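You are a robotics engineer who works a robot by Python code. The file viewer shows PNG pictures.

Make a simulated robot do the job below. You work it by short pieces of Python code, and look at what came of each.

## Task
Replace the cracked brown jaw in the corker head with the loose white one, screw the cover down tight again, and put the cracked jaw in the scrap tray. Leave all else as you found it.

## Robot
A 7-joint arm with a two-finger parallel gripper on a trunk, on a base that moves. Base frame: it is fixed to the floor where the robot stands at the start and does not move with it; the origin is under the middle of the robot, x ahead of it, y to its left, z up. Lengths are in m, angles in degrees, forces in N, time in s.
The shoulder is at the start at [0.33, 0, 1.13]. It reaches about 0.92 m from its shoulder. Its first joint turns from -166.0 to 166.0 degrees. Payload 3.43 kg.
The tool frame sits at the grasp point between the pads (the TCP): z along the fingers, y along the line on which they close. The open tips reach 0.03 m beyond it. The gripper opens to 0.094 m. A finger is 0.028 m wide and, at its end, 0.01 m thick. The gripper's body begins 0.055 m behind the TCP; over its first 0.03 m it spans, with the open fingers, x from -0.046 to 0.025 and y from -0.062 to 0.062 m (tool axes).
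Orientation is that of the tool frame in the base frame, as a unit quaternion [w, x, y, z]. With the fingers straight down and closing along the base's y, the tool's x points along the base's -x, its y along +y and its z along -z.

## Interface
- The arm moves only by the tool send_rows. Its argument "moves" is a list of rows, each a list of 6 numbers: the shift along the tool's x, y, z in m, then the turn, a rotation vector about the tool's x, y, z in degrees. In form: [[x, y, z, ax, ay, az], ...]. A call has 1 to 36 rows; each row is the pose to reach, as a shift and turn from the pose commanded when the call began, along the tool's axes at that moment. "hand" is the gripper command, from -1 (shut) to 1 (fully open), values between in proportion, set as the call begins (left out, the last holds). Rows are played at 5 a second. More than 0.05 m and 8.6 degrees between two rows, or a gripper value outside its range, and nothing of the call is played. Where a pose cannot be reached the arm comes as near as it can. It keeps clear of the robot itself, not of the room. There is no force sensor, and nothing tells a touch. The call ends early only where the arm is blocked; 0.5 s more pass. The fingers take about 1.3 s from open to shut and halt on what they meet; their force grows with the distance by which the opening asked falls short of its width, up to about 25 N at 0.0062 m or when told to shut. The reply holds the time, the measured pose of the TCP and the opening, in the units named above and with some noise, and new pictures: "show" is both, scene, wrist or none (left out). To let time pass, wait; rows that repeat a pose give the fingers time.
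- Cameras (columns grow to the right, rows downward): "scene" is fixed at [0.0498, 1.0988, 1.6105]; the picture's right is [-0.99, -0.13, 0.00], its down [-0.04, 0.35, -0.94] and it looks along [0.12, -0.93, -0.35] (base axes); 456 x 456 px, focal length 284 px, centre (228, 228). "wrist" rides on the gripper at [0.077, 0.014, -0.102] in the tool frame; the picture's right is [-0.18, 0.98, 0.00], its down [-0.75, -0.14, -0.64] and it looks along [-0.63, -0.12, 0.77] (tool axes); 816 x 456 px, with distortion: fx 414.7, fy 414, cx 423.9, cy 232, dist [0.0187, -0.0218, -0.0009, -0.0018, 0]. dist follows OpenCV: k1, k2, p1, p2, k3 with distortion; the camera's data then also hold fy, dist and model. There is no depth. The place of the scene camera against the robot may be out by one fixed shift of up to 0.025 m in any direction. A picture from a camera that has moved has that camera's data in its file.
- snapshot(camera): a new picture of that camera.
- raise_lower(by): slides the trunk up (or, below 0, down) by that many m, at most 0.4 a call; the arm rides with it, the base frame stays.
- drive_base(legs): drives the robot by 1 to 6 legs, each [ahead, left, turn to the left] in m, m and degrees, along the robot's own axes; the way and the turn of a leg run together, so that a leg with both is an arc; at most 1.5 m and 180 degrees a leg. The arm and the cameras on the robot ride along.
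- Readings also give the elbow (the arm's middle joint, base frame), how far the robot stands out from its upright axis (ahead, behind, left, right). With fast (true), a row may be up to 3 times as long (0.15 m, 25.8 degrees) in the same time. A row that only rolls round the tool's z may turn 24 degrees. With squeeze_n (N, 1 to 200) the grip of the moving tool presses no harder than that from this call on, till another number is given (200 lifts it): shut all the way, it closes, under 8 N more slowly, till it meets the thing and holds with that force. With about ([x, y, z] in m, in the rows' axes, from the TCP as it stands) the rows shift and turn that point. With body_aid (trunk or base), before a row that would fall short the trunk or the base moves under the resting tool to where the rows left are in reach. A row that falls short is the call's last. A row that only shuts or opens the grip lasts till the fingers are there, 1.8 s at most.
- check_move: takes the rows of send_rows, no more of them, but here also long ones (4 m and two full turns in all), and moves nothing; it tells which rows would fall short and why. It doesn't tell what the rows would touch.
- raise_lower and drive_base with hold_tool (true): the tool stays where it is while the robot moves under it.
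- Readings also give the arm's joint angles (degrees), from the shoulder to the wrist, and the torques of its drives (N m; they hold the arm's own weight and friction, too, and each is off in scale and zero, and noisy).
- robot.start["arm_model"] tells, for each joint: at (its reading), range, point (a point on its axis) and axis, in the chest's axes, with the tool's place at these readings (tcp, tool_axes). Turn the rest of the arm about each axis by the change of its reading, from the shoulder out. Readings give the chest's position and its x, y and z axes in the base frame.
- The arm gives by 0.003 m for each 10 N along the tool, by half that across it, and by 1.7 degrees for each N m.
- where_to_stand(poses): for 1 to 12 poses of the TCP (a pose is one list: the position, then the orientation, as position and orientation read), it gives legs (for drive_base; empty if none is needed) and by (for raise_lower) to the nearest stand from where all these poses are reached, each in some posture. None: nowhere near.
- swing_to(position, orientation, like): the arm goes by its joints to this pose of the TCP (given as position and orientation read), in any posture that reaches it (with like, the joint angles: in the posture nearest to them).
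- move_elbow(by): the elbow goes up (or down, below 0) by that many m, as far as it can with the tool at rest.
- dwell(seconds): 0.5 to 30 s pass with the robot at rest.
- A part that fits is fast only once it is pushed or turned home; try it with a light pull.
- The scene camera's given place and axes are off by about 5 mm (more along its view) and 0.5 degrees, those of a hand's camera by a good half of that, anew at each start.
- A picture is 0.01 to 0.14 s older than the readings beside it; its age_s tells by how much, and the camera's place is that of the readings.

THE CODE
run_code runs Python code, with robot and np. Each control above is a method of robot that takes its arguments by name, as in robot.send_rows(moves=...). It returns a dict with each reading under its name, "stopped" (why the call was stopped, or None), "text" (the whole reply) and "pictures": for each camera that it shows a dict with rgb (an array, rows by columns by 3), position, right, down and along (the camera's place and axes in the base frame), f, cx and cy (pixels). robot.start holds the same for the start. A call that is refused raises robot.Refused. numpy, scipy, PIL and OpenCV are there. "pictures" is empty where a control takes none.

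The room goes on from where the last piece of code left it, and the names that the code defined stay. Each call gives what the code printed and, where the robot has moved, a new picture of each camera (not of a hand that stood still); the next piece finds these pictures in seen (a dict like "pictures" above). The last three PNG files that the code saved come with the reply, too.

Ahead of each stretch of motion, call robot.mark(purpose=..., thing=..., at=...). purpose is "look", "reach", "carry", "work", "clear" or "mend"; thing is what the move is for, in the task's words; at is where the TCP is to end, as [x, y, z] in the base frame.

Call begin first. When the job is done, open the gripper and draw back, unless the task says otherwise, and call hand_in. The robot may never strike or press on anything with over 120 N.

Request:
begin()

```text
The code runs in /workdir/runs/start0.
clock: 0.0
position: [0.3985, 0.3715, 1.0474]
orientation: [0.001, 0.0, 1.0, 0.0]
opening: 0.094
joint angles: [-131.4, 84.5, 65.0, 112.4, -94.5, -115.2, 19.3]
joint torques: [1.22, 16.76, -9.11, -0.4, -0.76, -0.09, -0.06]
elbow: [0.1082, 0.2997, 1.1115]
trunk travel left (down, up): [-0.325, 0.285]
robot x, y, heading: [0.0019, 0.0023, 0.1]
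stands out: [0.547, 0.45, 0.483, 0.29]
chest position: [0.3301, 0.0001, 1.1309]
chest axes: [[1.0, 0.0, -0.0001], [0.0, 1.0, -0.0001], [0.0001, 0.0001, 1.0]]
at 0 s; pictures: scene, wrist
```

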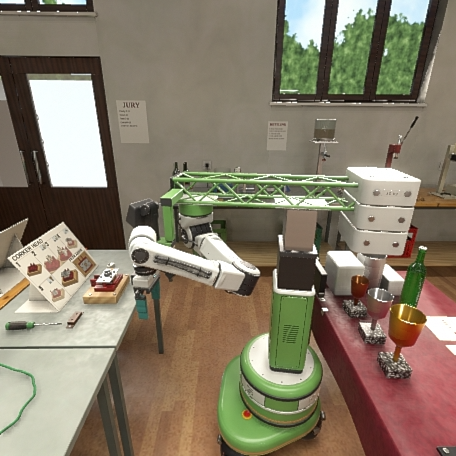

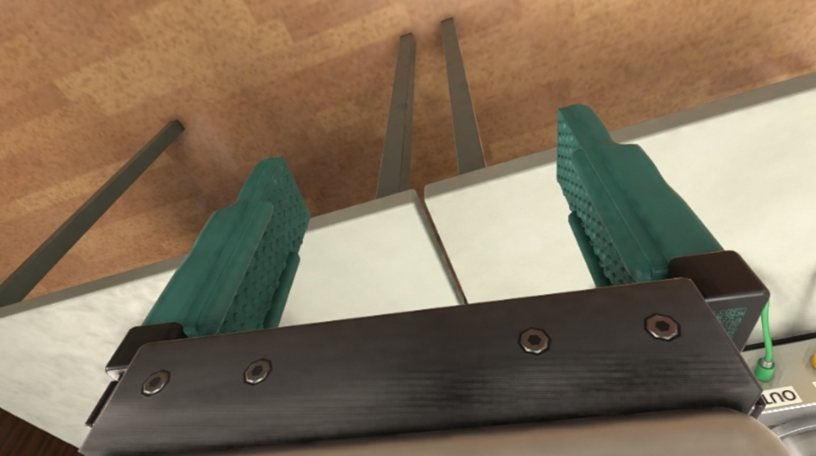

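```python
import numpy as np, cv2
from PIL import Image
s=robot.start
for k,v in s.items():
    if k=='pictures':
        for c,d in v.items():
            print(c,{kk:(vv if kk!='rgb' else vv.shape) for kk,vv in d.items()})
    else: print(k,v)
im=s['pictures']['scene']['rgb']
Image.fromarray(im[200:370,0:170]).resize((1190,1190),Image.LANCZOS).save('a.png')
Image.fromarray(im).resize((1368,1368),Image.LANCZOS).save('b.png')
```

```text
stopped None
text clock: 0.0
position: [0.3985, 0.3715, 1.0474]
orientation: [0.001, 0.0, 1.0, 0.0]
opening: 0.094
joint angles: [-131.4, 84.5, 65.0, 112.4, -94.5, -115.2, 19.3]
joint torques: [1.22, 16.76, -9.11, -0.4, -0.76, -0.09, -0.06]
elbow: [0.1082, 0.2997, 1.1115]
trunk travel left (down, up): [-0.325, 0.285]
robot x, y, heading: [0.0019, 0.0023, 0.1]
stands out: [0.547, 0.45, 0.483, 0.29]
chest position: [0.3301, 0.0001, 1.1309]
chest axes: [[1.0, 0.0, -0.0001], [0.0, 1.0, -0.0001], [0.0001, 0.0001, 1.0]]
clock 0.0
position [0.3985, 0.3715, 1.0474]
orientation [0.001, 0.0, 1.0, 0.0]
opening 0.094
joint angles [-131.4, 84.5, 65.0, 112.4, -94.5, -115.2, 19.3]
joint torques [1.22, 16.76, -9.11, -0.4, -0.76, -0.09, -0.06]
elbow [0.1082, 0.2997, 1.1115]
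trunk travel left (down, up) [-0.325, 0.285]
robot x, y, heading [0.0019, 0.0023, 0.1]
stands out [0.547, 0.45, 0.483, 0.29]
chest position [0.3301, 0.0001, 1.1309]
chest axes [[1.0, 0.0, -0.0001], [0.0, 1.0, -0.0001], [0.0001, 0.0001, 1.0]]
scene {'position': array([0.0498, 1.0988, 1.6105]), 'right': array([-0.9919, -0.1272,  0.    ]), 'down': array([-0.0449,  0.3498, -0.9358]), 'along': array([ 0.119 , -0.9282, -0.3526]), 'f': 284.1, 'cx': 228.0, 'cy': 228.0, 'age_s': 0.092, 'rgb': (456, 456, 3)}
wrist {'position': array([0.3223, 0.3875, 1.1487]), 'right': array([1.833e-01, 9.830e-01, 1.000e-04]), 'down': array([ 0.754 , -0.1407,  0.6416]), 'along': array([ 0.6307, -0.1176, -0.767 ]), 'f': 414.7, 'cx': 423.9, 'cy': 232.0, 'fy': 414.0, 'dist': array([ 0.0187, -0.0218, -0.0009, -0.0018,  0.    ]), 'model': 'radial', 'age_s': 0.078, 'rgb': (456, 816, 3)}
arm_model {'at': [-131.43, 84.47, 65.03, 112.39, -94.48, -115.16, 19.27], 'range': [[-164.0, 164.0], [-66.0, 124.0], [-147.0, 147.0], [2.0, 147.0], [-164.0, 164.0], [-115.0, 115.0], [-172.0, 172.0]], 'point': [[-0.0001, -0.0002, 0.1002], [-0.0001, -0.0002, 0.0002], [-0.0734, 0.0829, -0.0105], [-0.2199, 0.3004, -0.0197], [-0.1435, 0.3667, 0.0277], [0.069, 0.3725, 0.1228], [0.069, 0.3725, 0.0528]], 'axis': [[0.0001, 0.0001, -1.0], [0.7498, 0.6617, 0.0001], [-0.6586, 0.7463, -0.0963], [0.3744, 0.2139, -0.9023], [0.8544, 0.2986, 0.4253], [0.33, -0.944, -0.0003], [0.0, 0.0003, -1.0]], 'slides': [False, False, False, False, False, False, False], 'tcp': [0.069, 0.3725, -0.0822], 'tool_axes': [[-1.0, -0.0001, 0.0], [-0.0001, 1.0, 0.0003], [0.0, 0.0003, -1.0]]}
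at 0 s; pictures: a.png, b.png
```

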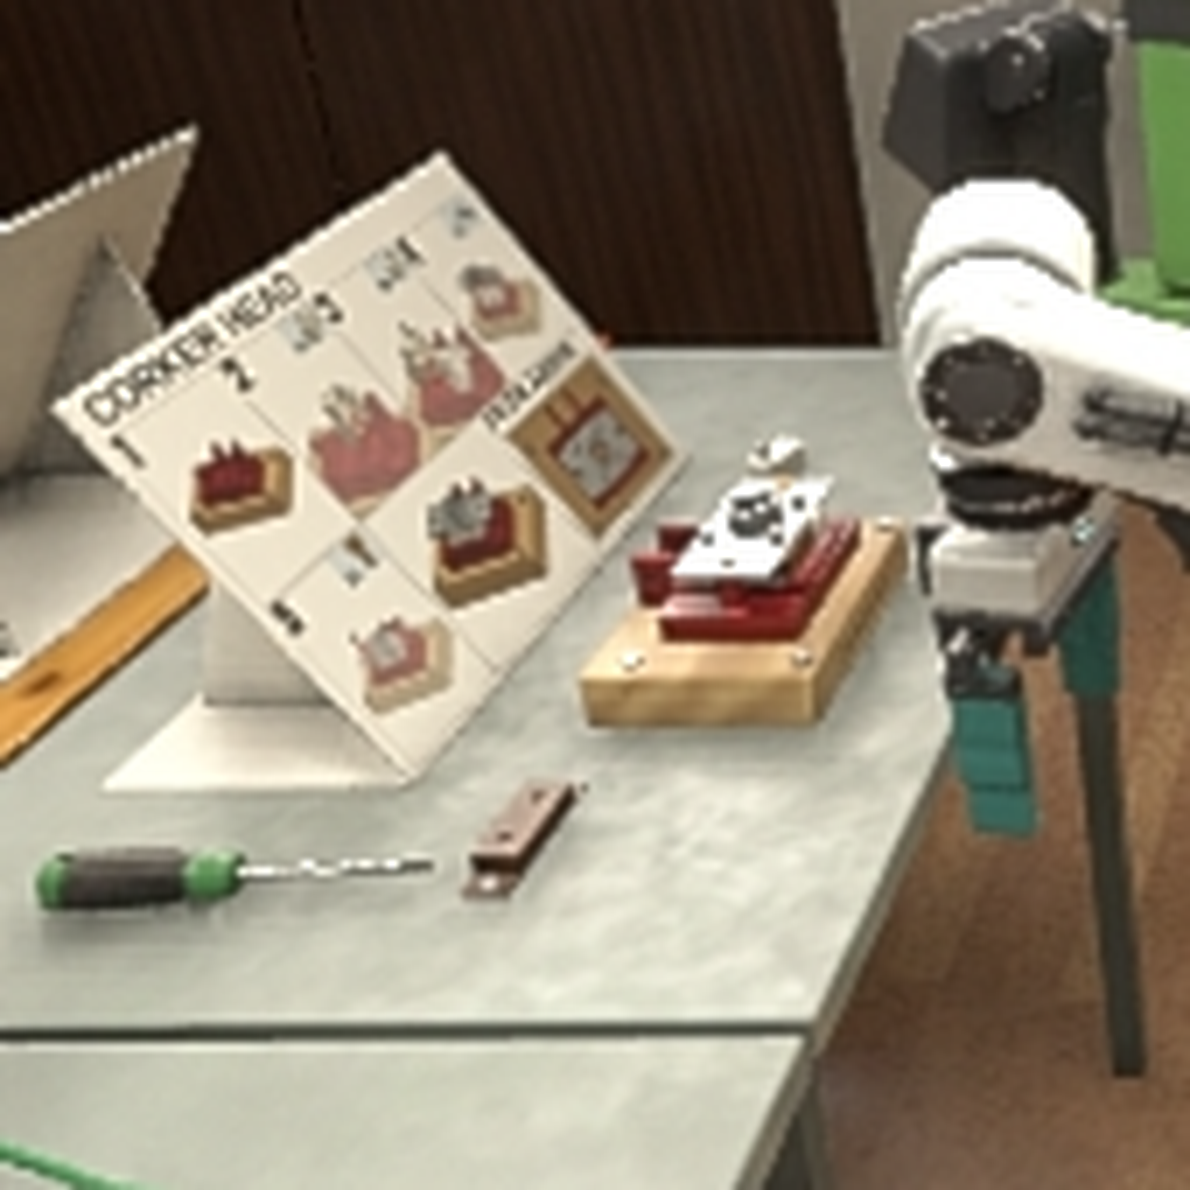

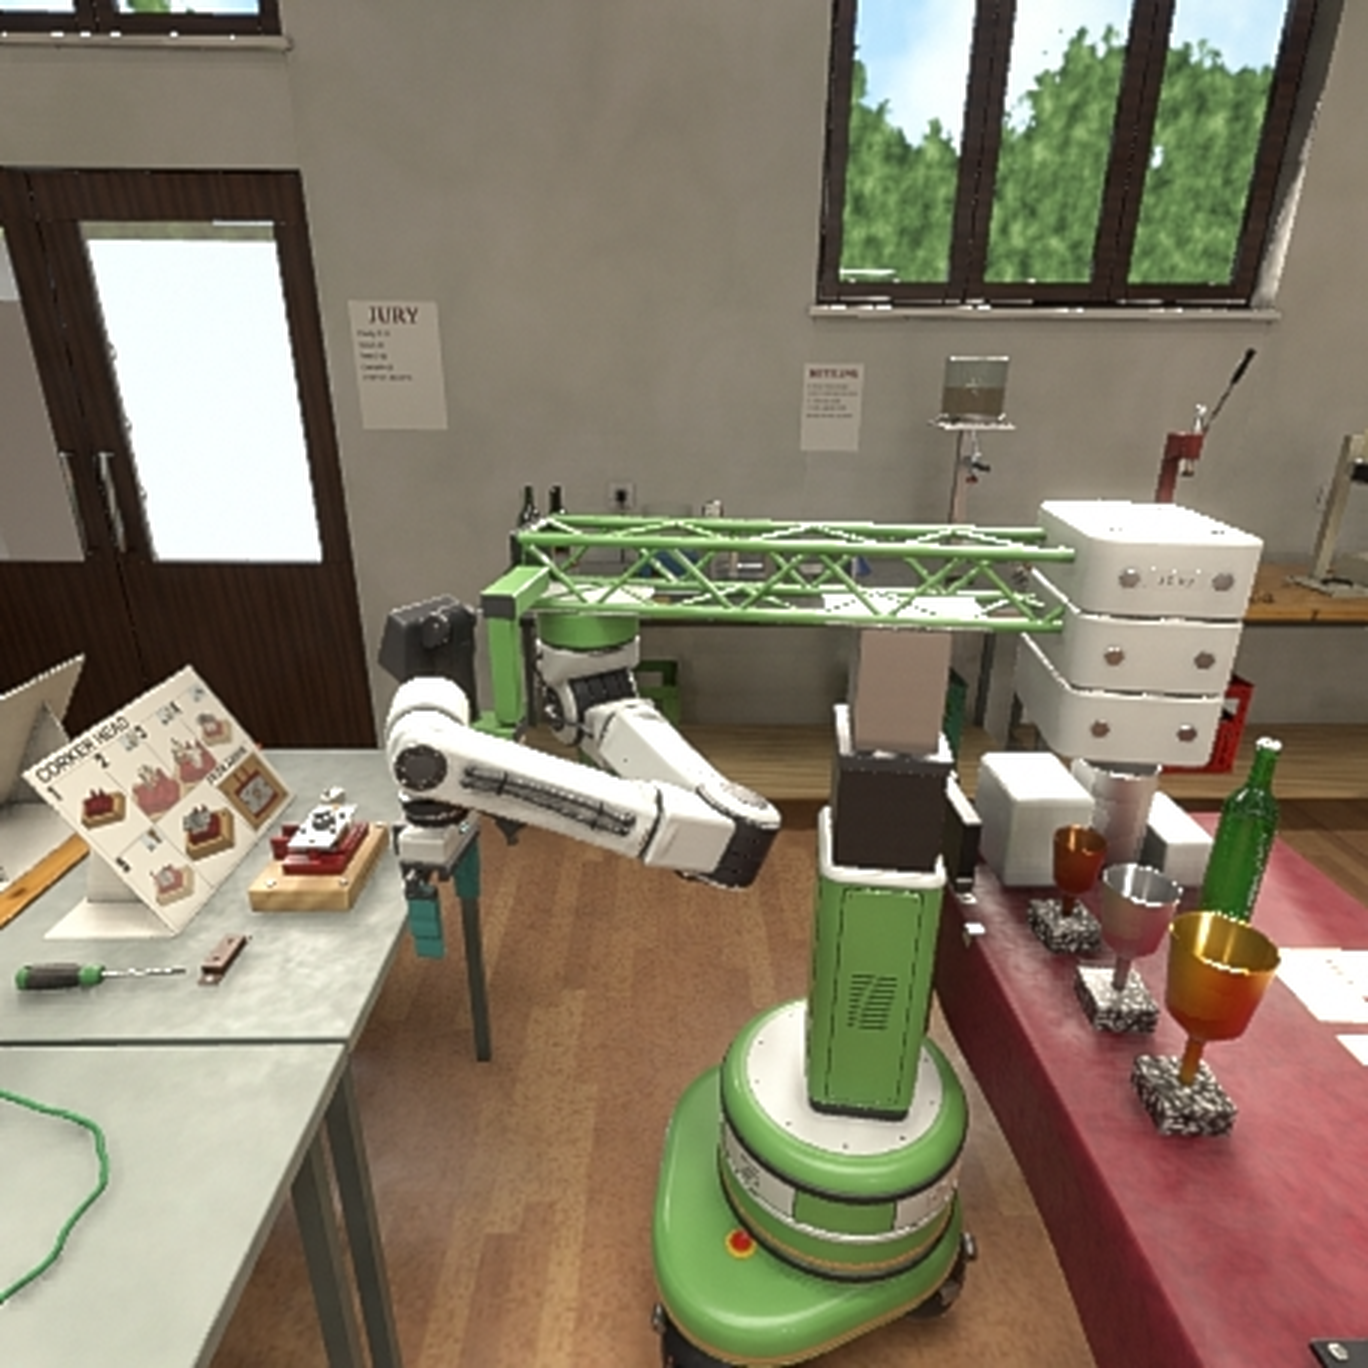

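```python
from scipy.spatial.transform import Rotation as Rot
def ray(p,u,v):
    if 'dist' in p:
        K=np.array([[p['f'],0,p['cx']],[0,p['fy'],p['cy']],[0,0,1]])
        x,y=cv2.undistortPoints(np.array([[[u,v]]],float),K,np.array(p['dist']))[0,0]
    else:
        x,y=(u-p['cx'])/p['f'],(v-p['cy'])/p['f']
    d=np.array(p['along'])+x*np.array(p['right'])+y*np.array(p['down'])
    return np.array(p['position']),d/np.linalg.norm(d)
def onz(p,u,v,z):
    o,d=ray(p,u,v); return o+d*(z-o[2])/d[2]
def tri(*obs):
    A=np.zeros((3,3));b=np.zeros(3);rs=[]
    for p,u,v in obs:
        o,d=ray(p,u,v);M=np.eye(3)-np.outer(d,d);A+=M;b+=M@o;rs.append((o,M))
    X=np.linalg.solve(A,b)
    return X,[float(np.linalg.norm(M@(X-o))) for o,M in rs]
def proj(p,X):
    X=np.atleast_2d(np.array(X,float))-np.array(p['position'])
    c=np.stack([X@np.array(p['right']),X@np.array(p['down']),X@np.array(p['along'])],1)
    x=c[:,0]/c[:,2];y=c[:,1]/c[:,2]
    if 'dist' in p:
        k1,k2,p1,p2,k3=p['dist'];r2=x*x+y*y;f=1+k1*r2+k2*r2*r2+k3*r2**3
        x,y=x*f+2*p1*x*y+p2*(r2+2*x*x),y*f+p1*(r2+2*y*y)+2*p2*x*y
    return np.stack([p['cx']+p['f']*x,p['cy']+p.get('fy',p['f'])*y],1).squeeze()
np.set_printoptions(precision=4,suppress=True)
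S0=s['pictures']['scene'];W0=s['pictures']['wrist']
X,e=tri((S0,115.5,347.7),(W0,421,193));print(X,e)
zt=X[2]
for n,(u,v) in dict(board_fl=(588/7,200+724/7),board_fr=(815/7,200+722/7),board_br=(905/7,200+570/7),brown=(520/7,200+850/7),sd_tip=(430/7,200+870/7),card_l=(415/7,200+780/7),card_r=(690/7,200+460/7),white=(780/7,200+470/7),table_far=(880/7,200+350/7)).items():
    print(n,onz(S0,u,v,zt))
print(proj(S0,s['position']))
ims=[robot.snapshot(camera='scene')['pictures']['scene']['rgb'].astype(float) for i in range(8)]
m=np.mean(ims,0).astype(np.uint8)
Image.fromarray(m[215:320,0:140]).resize((1400,1050),Image.BICUBIC).save('a.png')
```

```text
[0.5498 0.3439 0.832 ] [0.011432605870099947, 0.011432605870099968]
board_fl [0.8396 0.1004 0.832 ]
board_fr [0.6941 0.0796 0.832 ]
board_br [ 0.7202 -0.1062  0.832 ]
brown [0.8053 0.2213 0.832 ]
sd_tip [0.8464 0.2444 0.832 ]
card_l [0.9119 0.1683 0.832 ]
card_r [ 0.9721 -0.2461  0.832 ]
white [ 0.8901 -0.2395  0.832 ]
table_far [ 0.9154 -0.4676  0.832 ]
[149.3436 307.7492]
at 0 s; pictures: a.png
```

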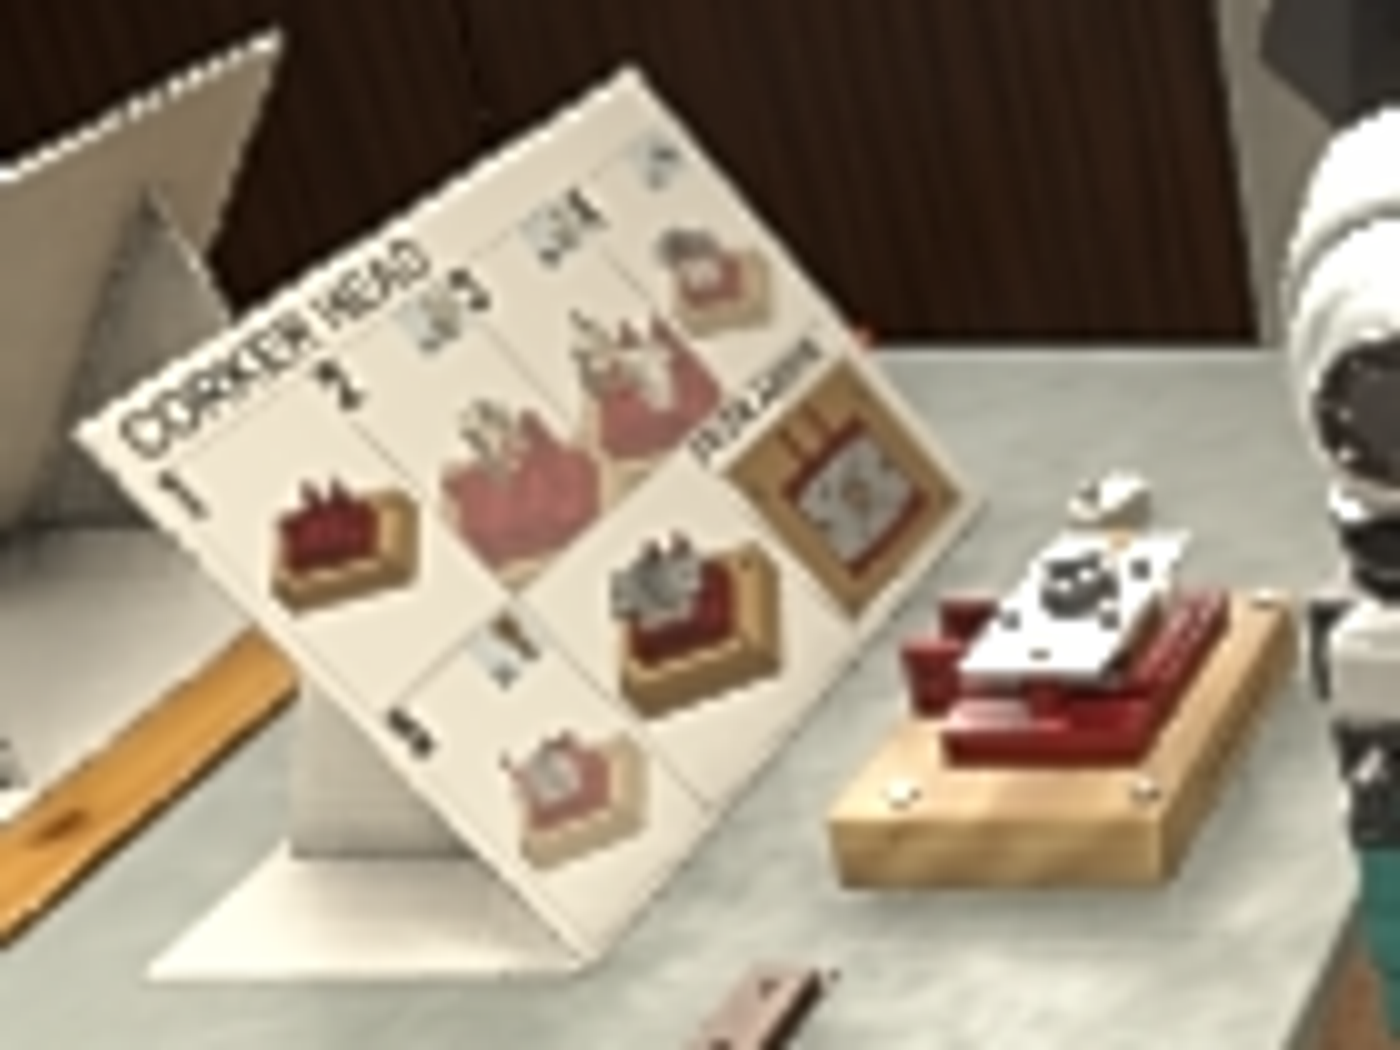

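```python
from scipy.spatial.transform import Slerp
def q2R(q): return Rot.from_quat([q[1],q[2],q[3],q[0]])
def R2q(R):
    x,y,z,w=R.as_quat(); return [float(w),float(x),float(y),float(z)]
RD=Rot.from_matrix(np.array([[-1,0,0],[0,1,0],[0,0,-1]],float))
def ori(yaw=0,pitch=0,roll=0):
    # yaw about base z; pitch>0 tips the fingers forward (away from camera side)
    return Rot.from_euler('z',yaw,degrees=True)*Rot.from_euler('y',-pitch,degrees=True)*Rot.from_euler('x',roll,degrees=True)*RD
cmd={'p':np.array(s['position'],float),'R':RD}
last=s
def rows_of(poses):
    out=[]
    for p,R in poses:
        out.append([float(a) for a in list(cmd['R'].inv().apply(np.array(p)-cmd['p']))+list((cmd['R'].inv()*R).as_rotvec(degrees=True))])
    return out
def seg(p0,R0,p1,R1,v=0.035,w=7.0,ease=True,nmin=1):
    p0=np.array(p0,float);p1=np.array(p1,float)
    d=np.linalg.norm(p1-p0);rv=(R0.inv()*R1).as_rotvec();a=np.degrees(np.linalg.norm(rv))
    k=1.25 if ease else 1
    n=max(nmin,int(np.ceil(k*max(d/v,a/w)-1e-9)))
    out=[]
    for i in range(1,n+1):
        t=i/n
        if ease: t=0.5*t+0.5*(3*t*t-2*t**3)
        out.append((p0+(p1-p0)*t,R0*Rot.from_rotvec(rv*t)))
    return out
def path(*wps,v=0.035,w=7.0):
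    p,R=cmd['p'],cmd['R'];out=[]
    for wp in wps:
        vv=wp[2] if len(wp)>2 else v
        out+=seg(p,R,wp[0],wp[1],vv,w);p,R=np.array(wp[0],float),wp[1]
    return out
def report(r):
    R=q2R(r['orientation'])
    print('t',r['clock'],'pos',r['position'],'err',(np.array(r['position'])-cmd['p'])*1000,'rot err',(R*cmd['R'].inv()).as_rotvec(degrees=True),'open',r['opening'],'stopped',r['stopped'])
    print('  q',r['joint angles'],'tq',r['joint torques'],'elbow',r['elbow'],'chest',r['chest position'])
def play(poses,quiet=False,**kw):
    global last
    for i in range(0,len(poses),36):
        ch=poses[i:i+36]
        r=robot.send_rows(moves=rows_of(ch),**kw)
        cmd['p'],cmd['R']=np.array(ch[-1][0],float),ch[-1][1]
        last=r
        if r['stopped']:
            print(r['text']);break
    if not quiet: report(r)
    return r
def check(poses):
    r=robot.check_move(moves=rows_of(poses[:36]));print(r['text']);return r
P=path(([0.63,0.02,1.06],ori(0,20)))
print(len(P));check(P)
```

```text
16
would fall short: row 6, 7, 8, 9, 10, 11, 12, 13, 14, 15, 16 (row 6: the arm would meet the robot's body; short by 0.022 m and 1.0 degrees; another posture of the arm reaches the last pose; with body_aid the robot looks for a place from which the rows are in reach)
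at 0 s; pictures: scene, wrist
```

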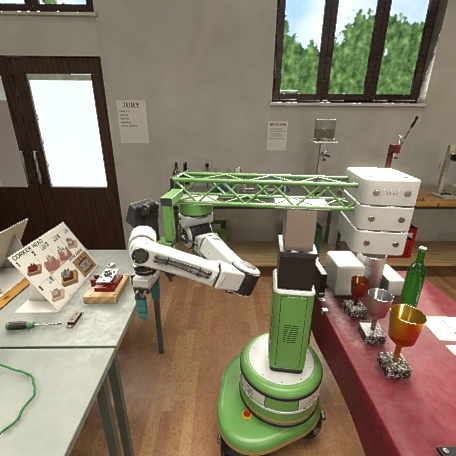

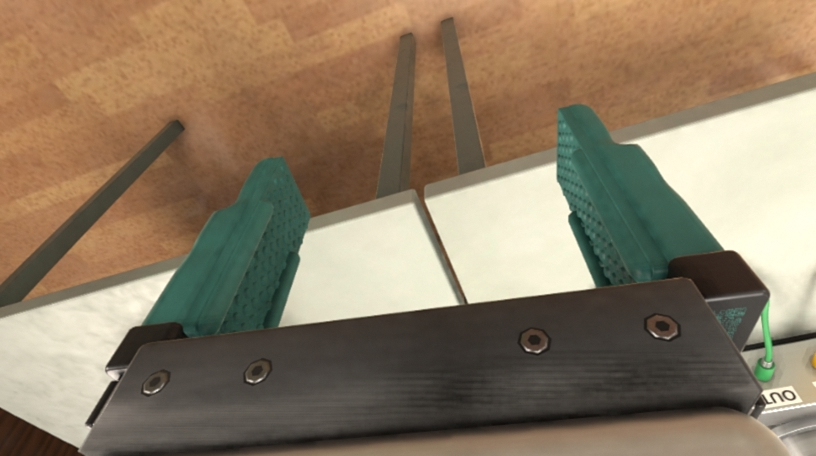

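```python
for tgt in [([0.63,0.02,1.06],ori(0,0)),([0.68,0.1,1.05],ori(0,15)),([0.70,0.05,1.05],ori(0,10)),([0.72,0.0,1.03],ori(0,0)),([0.66,0.2,1.05],ori(-20,15)),([0.76,0.0,0.93],ori(0,0))]:
    print(tgt[0]);check(path(tgt))
    check(path(([0.66,0.33,1.05],ori(0,0)),tgt))
def ps(p,R): return [float(a) for a in p]+R2q(R)
print(robot.where_to_stand(poses=[ps([0.63,0.02,1.06],ori(0,20)),ps([0.76,0,0.9],ori(0,0)),ps([0.76,0,0.9],ori(90,0)),ps([0.76,0,0.9],ori(-90,0)),ps([0.68,-0.15,0.9],ori(0,0)),ps([0.85,-0.2,0.85],ori(0,0))])['text'])
```

```text
[0.63, 0.02, 1.06]
would fall short: row 6, 7, 8, 9, 10, 11, 12, 13, 14, 15, 16 (row 6: the arm would meet the robot's body; short by 0.021 m and 0.0 degrees; another posture of the arm reaches the last pose; with body_aid the robot looks for a place from which the rows are in reach)
would fall short: row 10, 11, 12, 13, 14, 15, 16, 17, 18, 19, 20, 21, 22 (row 10: the arm would meet the robot's body; short by 0.019 m and 0.0 degrees; another posture of the arm reaches the last pose; with body_aid the robot looks for a place from which the rows are in reach)
[0.68, 0.1, 1.05]
would fall short: row 6, 7, 8, 9, 10, 11, 12, 13, 14 (row 6: the arm would meet the robot's body; short by 0.004 m and 0.0 degrees; another posture of the arm reaches the last pose; with body_aid the robot looks for a place from which the rows are in reach)
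would fall short: row 10, 11, 12, 13, 14, 15, 16, 17, 18, 19 (row 10: the arm would meet the robot's body; short by 0.019 m and 0.0 degrees; another posture of the arm reaches the last pose; with body_aid the robot looks for a place from which the rows are in reach)
[0.7, 0.05, 1.05]
would fall short: row 6, 7, 8, 9, 10, 11, 12, 13, 14, 15, 16 (row 6: the arm would meet the robot's body; short by 0.004 m and 0.0 degrees; another posture of the arm reaches the last pose; with body_aid the robot looks for a place from which the rows are in reach)
would fall short: row 10, 11, 12, 13, 14, 15, 16, 17, 18, 19, 20, 21 (row 10: the arm would meet the robot's body; short by 0.019 m and 0.0 degrees; another posture of the arm reaches the last pose; with body_aid the robot looks for a place from which the rows are in reach)
[0.72, 0.0, 1.03]
would fall short: row 7, 8, 9, 10, 11, 12, 13, 14, 15, 16, 17, 18 (row 7: the arm would meet the robot's body; short by 0.036 m and 0.0 degrees; another posture of the arm reaches the last pose; with body_aid the robot looks for a place from which the rows are in reach)
would fall short: row 10, 11, 12, 13, 14, 15, 16, 17, 18, 19, 20, 21, 22, 23 (row 10: the arm would meet the robot's body; short by 0.019 m and 0.0 degrees; another posture of the arm reaches the last pose; with body_aid the robot looks for a place from which the rows are in reach)
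[0.66, 0.2, 1.05]
every row is in reach
would fall short: row 10, 11, 12 (row 10: the arm would meet the robot's body; short by 0.019 m and 0.0 degrees; another posture of the arm reaches the last pose; with body_aid the robot looks for a place from which the rows are in reach)
[0.76, 0.0, 0.93]
would fall short: row 7, 8, 9, 10, 11, 12, 13, 14, 15, 16, 17, 18, 19 (row 7: the arm would meet the robot's body; short by 0.016 m and 0.0 degrees; another posture of the arm reaches the last pose; with body_aid the robot looks for a place from which the rows are in reach)
would fall short: row 10, 11, 12, 13, 14, 15, 16, 17, 18, 19, 20, 21, 22, 23, 24 (row 10: the arm would meet the robot's body; short by 0.019 m and 0.0 degrees; another posture of the arm reaches the last pose; with body_aid the robot looks for a place from which the rows are in reach)
legs: []
by: 0.0
at 0 s; pictures: scene, wrist
```

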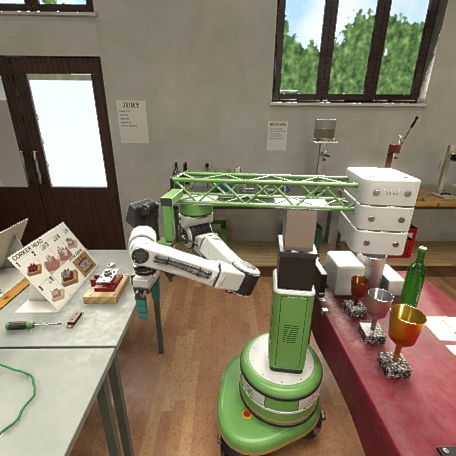

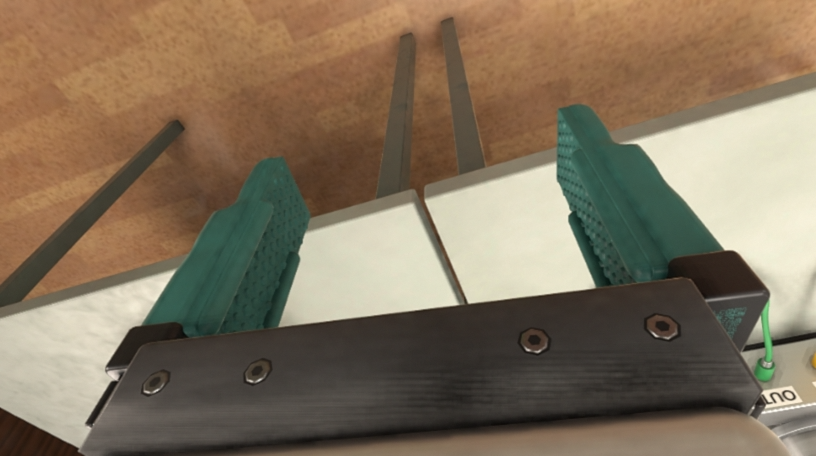

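```python
am=s['arm_model'];AT=np.array(am['at']);PT=np.array(am['point']);AX=np.array(am['axis']);AX/=np.linalg.norm(AX,axis=1)[:,None];RG=np.array(am['range'])
TA=Rot.from_matrix(np.array(am['tool_axes']).T)
def fk(q,chest):
    R=np.eye(3);t=np.zeros(3);pts=[];axs=[]
    for i in range(7):
        pts.append(R@PT[i]+t+chest);axs.append(R@AX[i])
        Ri=Rot.from_rotvec(AX[i]*np.radians(q[i]-AT[i])).as_matrix()
        t=t+R@(PT[i]-Ri@PT[i]);R=R@Ri
    return R@np.array(am['tcp'])+t+chest,Rot.from_matrix(R)*TA,np.array(pts),np.array(axs)
def ik(p,R,q0,chest,it=100,mid=0.0):
    q=np.array(q0,float)
    for k in range(it):
        pp,RR,pts,axs=fk(q,chest)
        e=np.r_[p-pp,0.3*(R*RR.inv()).as_rotvec()]
        J=np.vstack([np.cross(axs,pp-pts).T,0.3*axs.T])
        Ji=J.T@np.linalg.inv(J@J.T+1e-4*np.eye(6))
        dq=Ji@e
        if mid:
            c=RG.mean(1);h=(RG[:,1]-RG[:,0])/2
            dq+=(np.eye(7)-Ji@J)@(-mid*((q-c)/h)**3)
        dq*=min(1,0.2/max(1e-9,np.abs(dq).max()))
        q=np.clip(q+np.degrees(dq),RG[:,0],RG[:,1])
    return q,np.linalg.norm(e),pts
for dz in [0,0.15,0.25]:
    ch=np.array([0.33,0,1.131+dz]);q=AT.copy()
    print('dz',dz)
    for p,R in [(s['position'],RD),([0.63,0.02,1.06],ori(0,20)),([0.76,0,1.0],ori(0,0)),([0.76,0,0.9],ori(0,0)),([0.76,0,0.9],ori(90,0)),([0.68,-0.15,0.9],ori(0,0)),([0.85,-0.2,0.85],ori(0,0))]:
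        q,e,pts=ik(np.array(p),R,q,ch,60,0.1);print(p,q.round(0),round(e,4),'elbow',pts[3].round(2))
print(tri((S0,163,229),(S0,163,229.01))[1])
for n,(u,v) in dict(head_front=(127,218),head_top=(143,199),br_bot=(168,243),br_tip=(170,280)).items():
    o,d=ray(S0,u,v);print(n,[ (o+d*(y-o[1])/d[1]).round(3) for y in (0,0.1)])
```

```text
dz 0
[0.3985, 0.3715, 1.0474] [-136.   96.   75.  113. -101. -102.   21.] 0.0 elbow [0.09 0.28 1.18]
[0.63, 0.02, 1.06] [-73. 101.  66. 138. -97. -90. -68.] 0.0 elbow [0.47 0.34 1.22]
[0.76, 0, 1.0] [-53.  95.  83. 105. -97. -96. -52.] 0.0 elbow [0.58 0.27 1.17]
[0.76, 0, 0.9] [-54.  86.  91. 106. -86. -90. -52.] 0.0 elbow [0.58 0.28 1.11]
[0.76, 0, 0.9] [ -54.   85.   90.  106.  -85.  -92. -142.] 0.0 elbow [0.58 0.28 1.1 ]
[0.68, -0.15, 0.9] [-35.  88.  92. 116. -87. -89. -81.] 0.0 elbow [0.66 0.18 1.11]
[0.85, -0.2, 0.85] [-20.  78.  86.  75. -77. -91. -55.] 0.0 elbow [0.69 0.09 1.06]
dz 0.15
[0.3985, 0.3715, 1.0474] [-137.   88.   93.  116.  -87.  -88.   21.] 0.0 elbow [0.08 0.28 1.27]
[0.63, 0.02, 1.06] [-72.  89.  91. 144. -69. -85. -73.] 0.0 elbow [0.48 0.34 1.27]
[0.76, 0, 1.0] [-54.  82.  95. 105. -81. -88. -51.] 0.0 elbow [0.58 0.27 1.22]
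[0.76, 0, 0.9] [-54.  71. 100.  99. -69. -84. -48.] 0.0 elbow [0.56 0.26 1.15]
[0.76, 0, 0.9] [ -56.   60.   91.  100.  -61.  -94. -133.] 0.0 elbow [0.54 0.25 1.1 ]
[0.68, -0.15, 0.9] [-36.  70. 103. 109. -67. -85. -76.] 0.0 elbow [0.63 0.17 1.15]
[0.85, -0.2, 0.85] [-17.  62.  83.  65. -62. -84. -48.] 0.0 elbow [0.65 0.06 1.11]
dz 0.25
[0.3985, 0.3715, 1.0474] [-136.   82.  105.  112.  -77.  -79.   22.] 0.0 elbow [0.09 0.28 1.32]
[0.63, 0.02, 1.06] [-75.  75. 106. 141. -50. -84. -68.] 0.0 elbow [0.46 0.33 1.28]
[0.76, 0, 1.0] [-54.  71. 100.  99. -69. -84. -48.] 0.0 elbow [0.56 0.26 1.25]
[0.76, 0, 0.9] [-55.  57. 100.  90. -57. -81. -40.] 0.0 elbow [0.54 0.23 1.18]
[0.76, 0, 0.9] [ -59.   39.   83.   93.  -39.  -97. -117.] 0.0 elbow [0.48 0.18 1.1 ]
[0.68, -0.15, 0.9] [-40.  55. 104. 100. -53. -84. -66.] 0.0 elbow [0.58 0.16 1.16]
[0.85, -0.2, 0.85] [-11.  51.  73.  51. -49. -77. -38.] 0.0 elbow [0.62 0.02 1.15]
[4.5319928645617614e-12, 4.5317903811998025e-12]
head_front [array([0.631, 0.   , 1.218]), array([0.578, 0.1  , 1.254])]
head_top [array([0.549, 0.   , 1.305]), array([0.503, 0.1  , 1.333])]
br_bot [array([0.456, 0.   , 1.11 ]), array([0.419, 0.1  , 1.156])]
br_tip [array([0.46 , 0.   , 0.924]), array([0.423, 0.1  , 0.986])]
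at 0 s; pictures: none, as the robot has not moved
```

```python
robot.mark(purpose='reach',thing='corker head',at=[0.63,0.02,1.06])
r=robot.raise_lower(by=0.24,hold_tool=True);last=r;report(r)
for tgt in [([0.63,0.02,1.06],ori(0,20)),([0.66,0.0,1.04],ori(0,15)),([0.76,0.0,1.0],ori(0,0))]:
    print(tgt[0]);check(path(tgt))
```

```text
t 4.2 pos [0.3988, 0.3714, 1.0471] err [ 0.3 -0.1 -0.3] rot err [ 0.     -0.1146  0.    ] open 0.094 stopped None
  q [-139.9, 64.9, 90.0, 113.8, -66.8, -99.9, 28.1] tq [1.73, 14.97, -9.06, 3.75, -0.89, -0.14, -0.05] elbow [0.0983, 0.2456, 1.2104] chest [0.3303, -0.0006, 1.3674]
[0.63, 0.02, 1.06]
every row is in reach
[0.66, 0.0, 1.04]
every row is in reach
[0.76, 0.0, 1.0]
every row is in reach
at 4 s; pictures: scene, wrist
```

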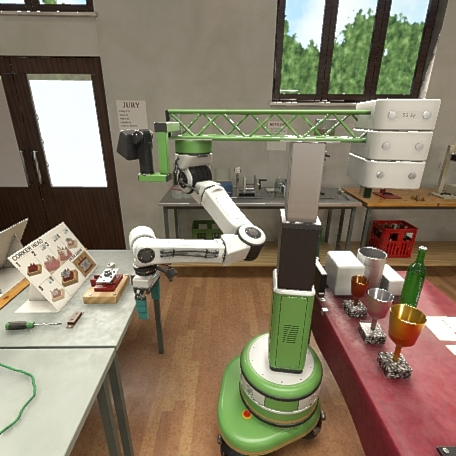

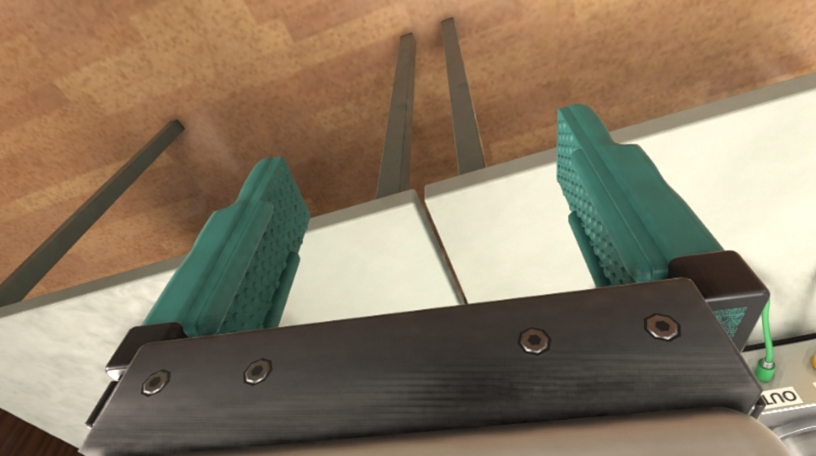

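```python
robot.mark(purpose='look',thing='corker head and its card',at=[0.70,0.0,1.07])
P=path(([0.70,0.0,1.07],ori(5,28)))
check(P)
r=play(P,show='both')
V={}
V['card']=r['pictures']['wrist']
def up(p,box=None,k=2,name='a.png',rot=False):
    im=p['rgb'] if isinstance(p,dict) else p
    if box: im=im[box[1]:box[3],box[0]:box[2]]
    I=Image.fromarray(im).resize((int(im.shape[1]*k),int(im.shape[0]*k)),Image.BICUBIC)
    if rot: I=I.rotate(180)
    I.save(name)
up(V['card'],None,2,'a.png',True)
```

```text
every row is in reach
t 8.3 pos [0.7011, 0.0005, 1.0713] err [1.1 0.5 1.3] rot err [0.0281 0.0679 0.0902] open 0.094 stopped None
  q [-72.6, 50.9, 88.7, 136.4, -36.4, -102.5, -52.4] tq [0.99, 9.91, -6.94, 4.16, -0.19, 0.32, -0.03] elbow [0.4518, 0.2657, 1.1364] chest [0.3292, 0.0005, 1.37]
at 8 s; pictures: scene, wrist, a.png
```

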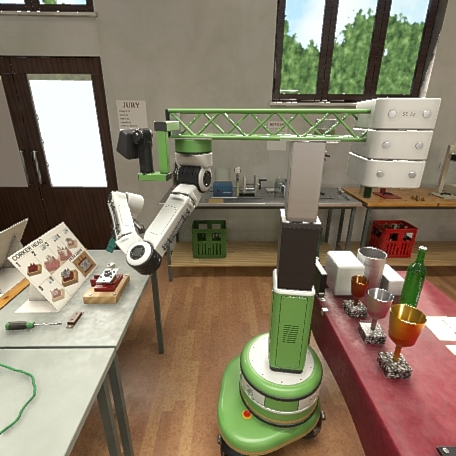

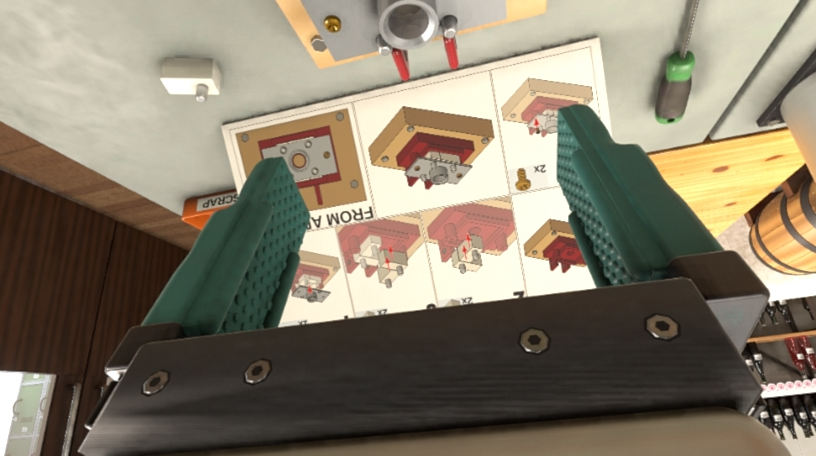

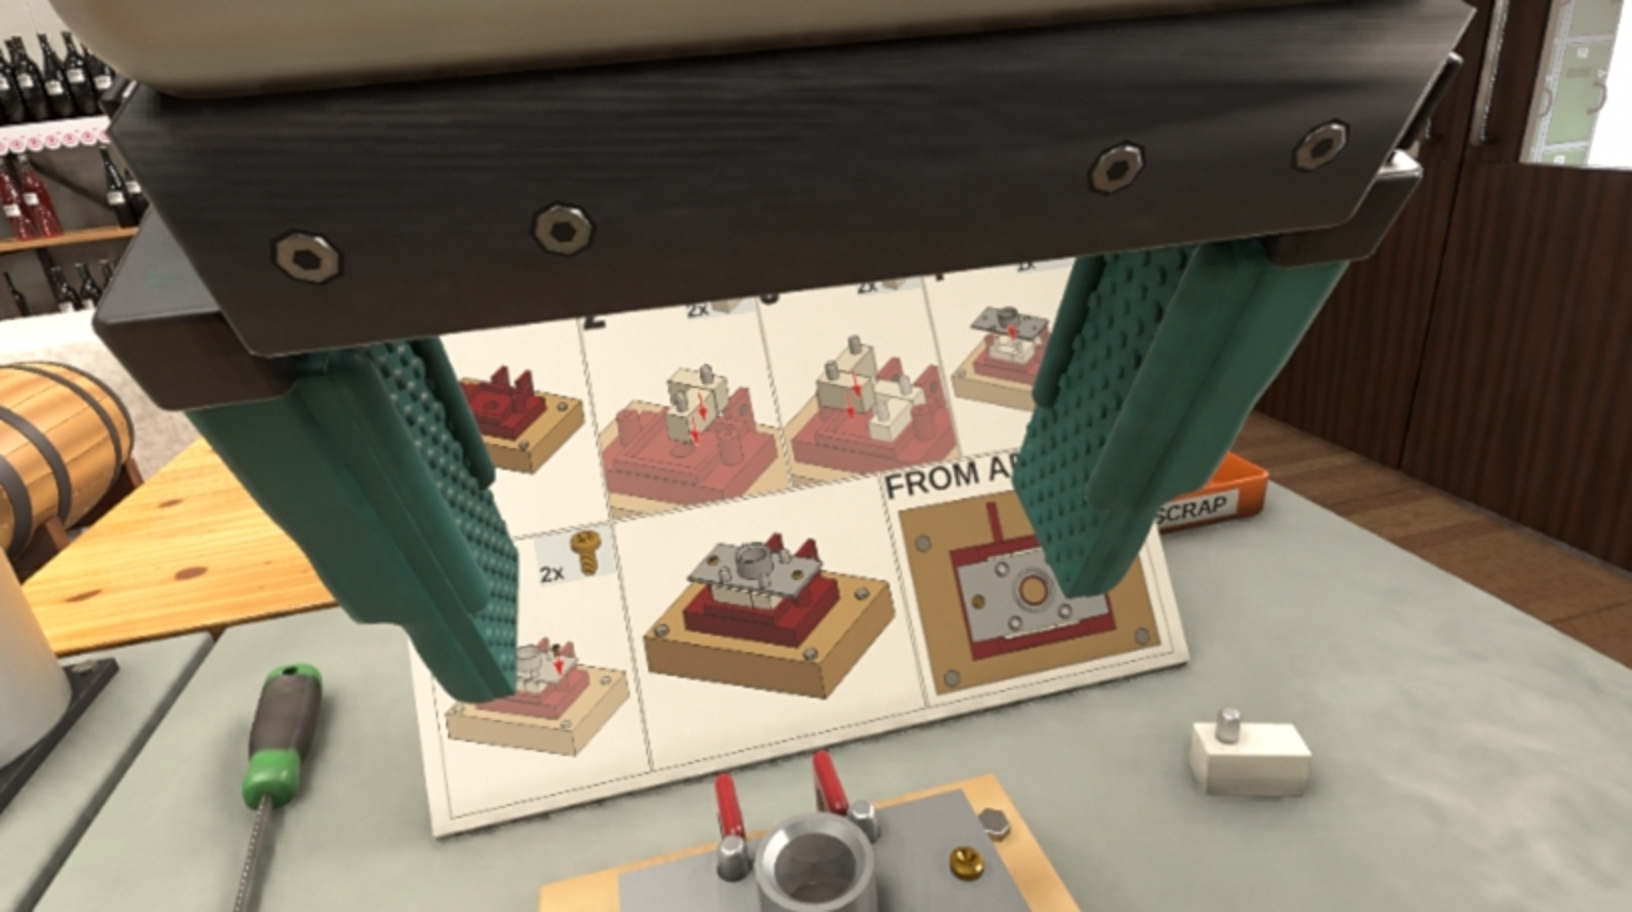

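```python
def snap(cam='wrist',n=6):
    ps_=[robot.snapshot(camera=cam)['pictures'][cam] for i in range(n)]
    p=dict(ps_[0]);p['rgb']=np.mean([a['rgb'].astype(float) for a in ps_],0).round().astype(np.uint8)
    for k in ('position','right','down','along'): p[k]=np.mean([a[k] for a in ps_],0)
    return p
V['card']=snap()
up(V['card'],(280,190,600,330),5,'a.png',True)
up(V['card'],(220,60,610,220),4,'b.png',True)
up(V['card'],(140,0,560,120),4,'c.png',True)
```

```text
at 8 s; pictures: a.png, b.png, c.png
```

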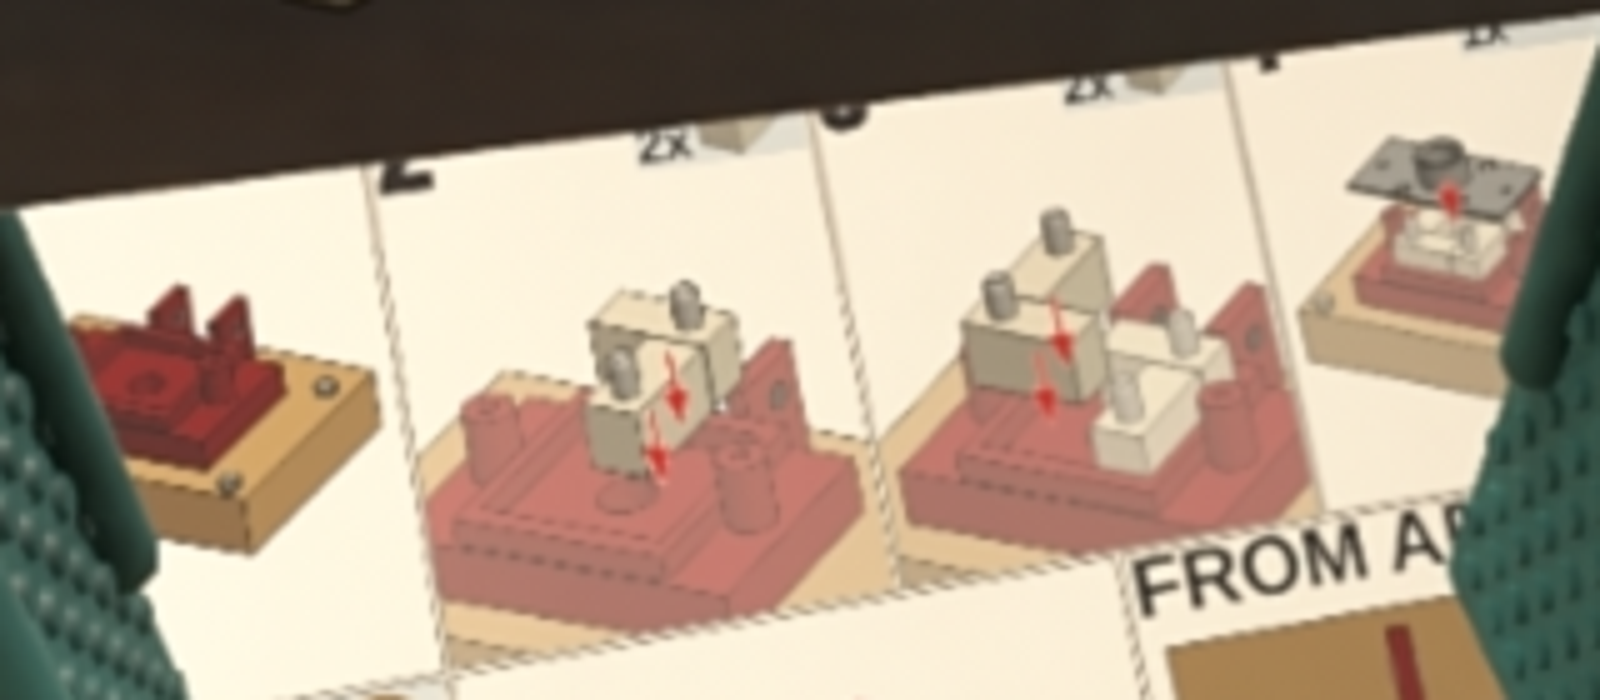

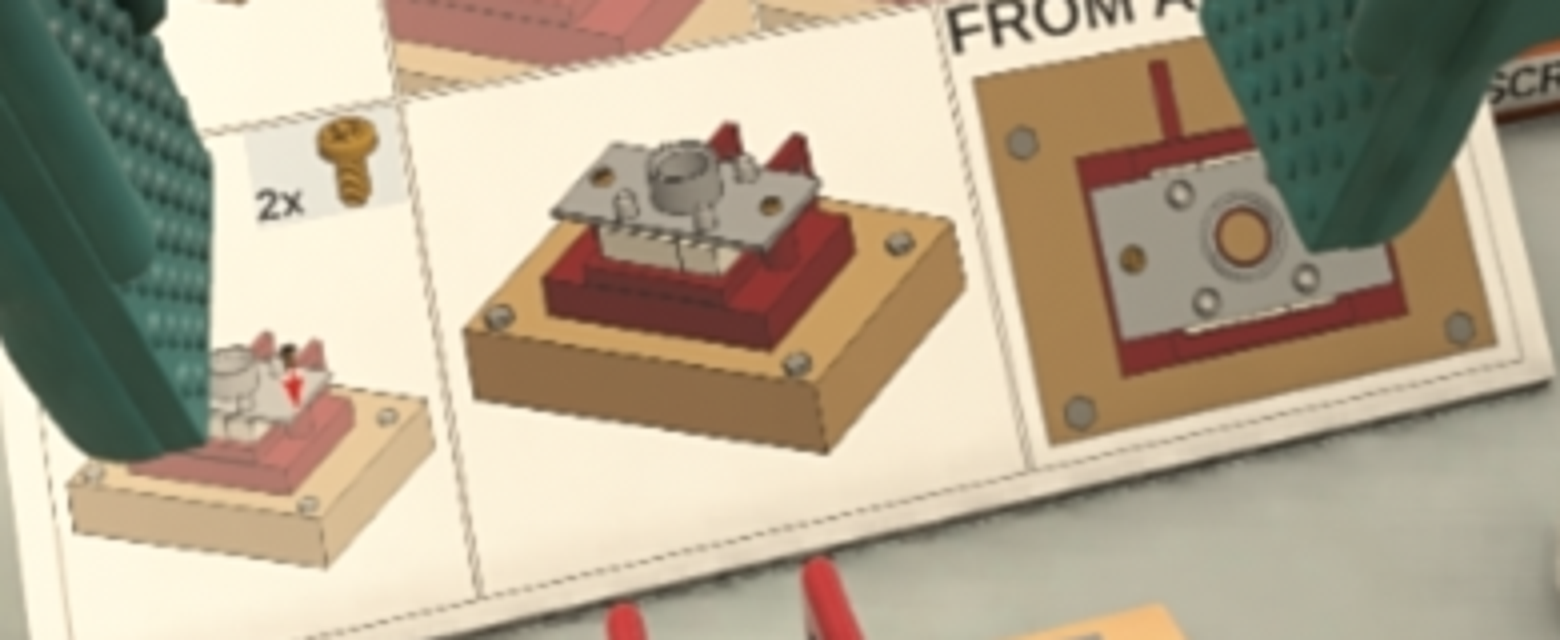

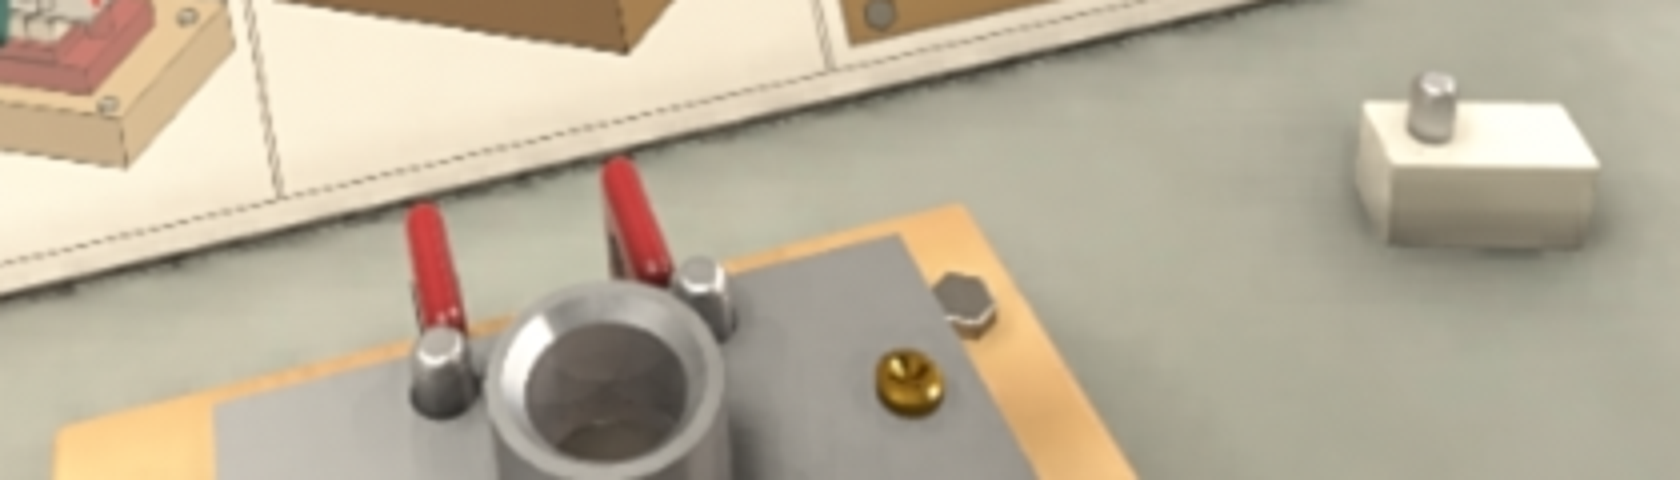

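```python
C=V['card']
print('screw R',tri((C,332.5,25.5),(S0,111.7,269.1)))
print('board far right top',tri((C,560-962/4,120-206/4),(S0,101,275)))
print('jaw pin top',tri((C,560-1435/4,120-80/4),(S0,111.0,262.5)))
print('card corner L',tri((C,816-437/2,456-836/2),(S0,59.3,312)))
print('card corner R',tri((C,816-1188/2,456-660/2),(S0,98.8,265.5)))
print('sd handle end',tri((C,816-293/2,456-668/2),(S0,38/7,200+882/7)))
print('sd collar',tri((C,816-266/2,456-800/2),(S0,243/7,200+872/7)))
o,d=ray(S0,8,258.5);print([(o+d*(y-o[1])/d[1]).round(3) for y in (0.1,0.15,0.2)])
o,d=ray(S0,63,221.7);print([(o+d*(y-o[1])/d[1]).round(3) for y in (-0.1,-0.15,-0.2)])
```

```text
screw R (array([ 0.758 , -0.0402,  0.9324]), [0.008612403198102232, 0.008612403198102152])
board far right top (array([ 0.8455, -0.0761,  0.8726]), [0.00768097150403524, 0.007680971504035402])
jaw pin top (array([ 0.8369, -0.1661,  0.8977]), [0.007306963596398211, 0.00730696359639773])
card corner L (array([0.8994, 0.1746, 0.8273]), [0.01007443471135343, 0.010074434711353317])
card corner R (array([ 0.9373, -0.2081,  0.8467]), [0.011278789208263635, 0.011278789208263619])
sd handle end (array([1.0364, 0.3014, 0.8404]), [0.010622909834949656, 0.01062290983494974])
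sd collar (array([0.9345, 0.2702, 0.8327]), [0.011890918865449155, 0.011890918865448984])
[array([1.162, 0.1  , 1.039]), array([1.107, 0.15 , 1.068]), array([1.051, 0.2  , 1.096])]
[array([ 1.018, -0.1  ,  1.149]), array([ 1.058, -0.15 ,  1.13 ]), array([ 1.098, -0.2  ,  1.111])]
at 8 s; pictures: none, as the robot has not moved
```

```python
robot.mark(purpose='look',thing='cover screws of the corker head',at=[0.735,0.02,1.02])
P=path(([0.735,0.02,1.02],ori(8,0)))
r=play(P)
V['top1']=snap()
up(V['top1'],None,2,'a.png',True)
```

```text
t 9.9 pos [0.7347, 0.0197, 1.021] err [-0.3 -0.3  1. ] rot err [-0.1143 -0.008   0.0243] open 0.094 stopped None
  q [-61.6, 60.2, 88.3, 107.4, -61.7, -99.9, -50.9] tq [1.06, 13.96, -8.96, 4.41, -0.77, -0.01, -0.08] elbow [0.5168, 0.2666, 1.1856] chest [0.3302, 0.0005, 1.3693]
at 10 s; pictures: scene, wrist, a.png
```

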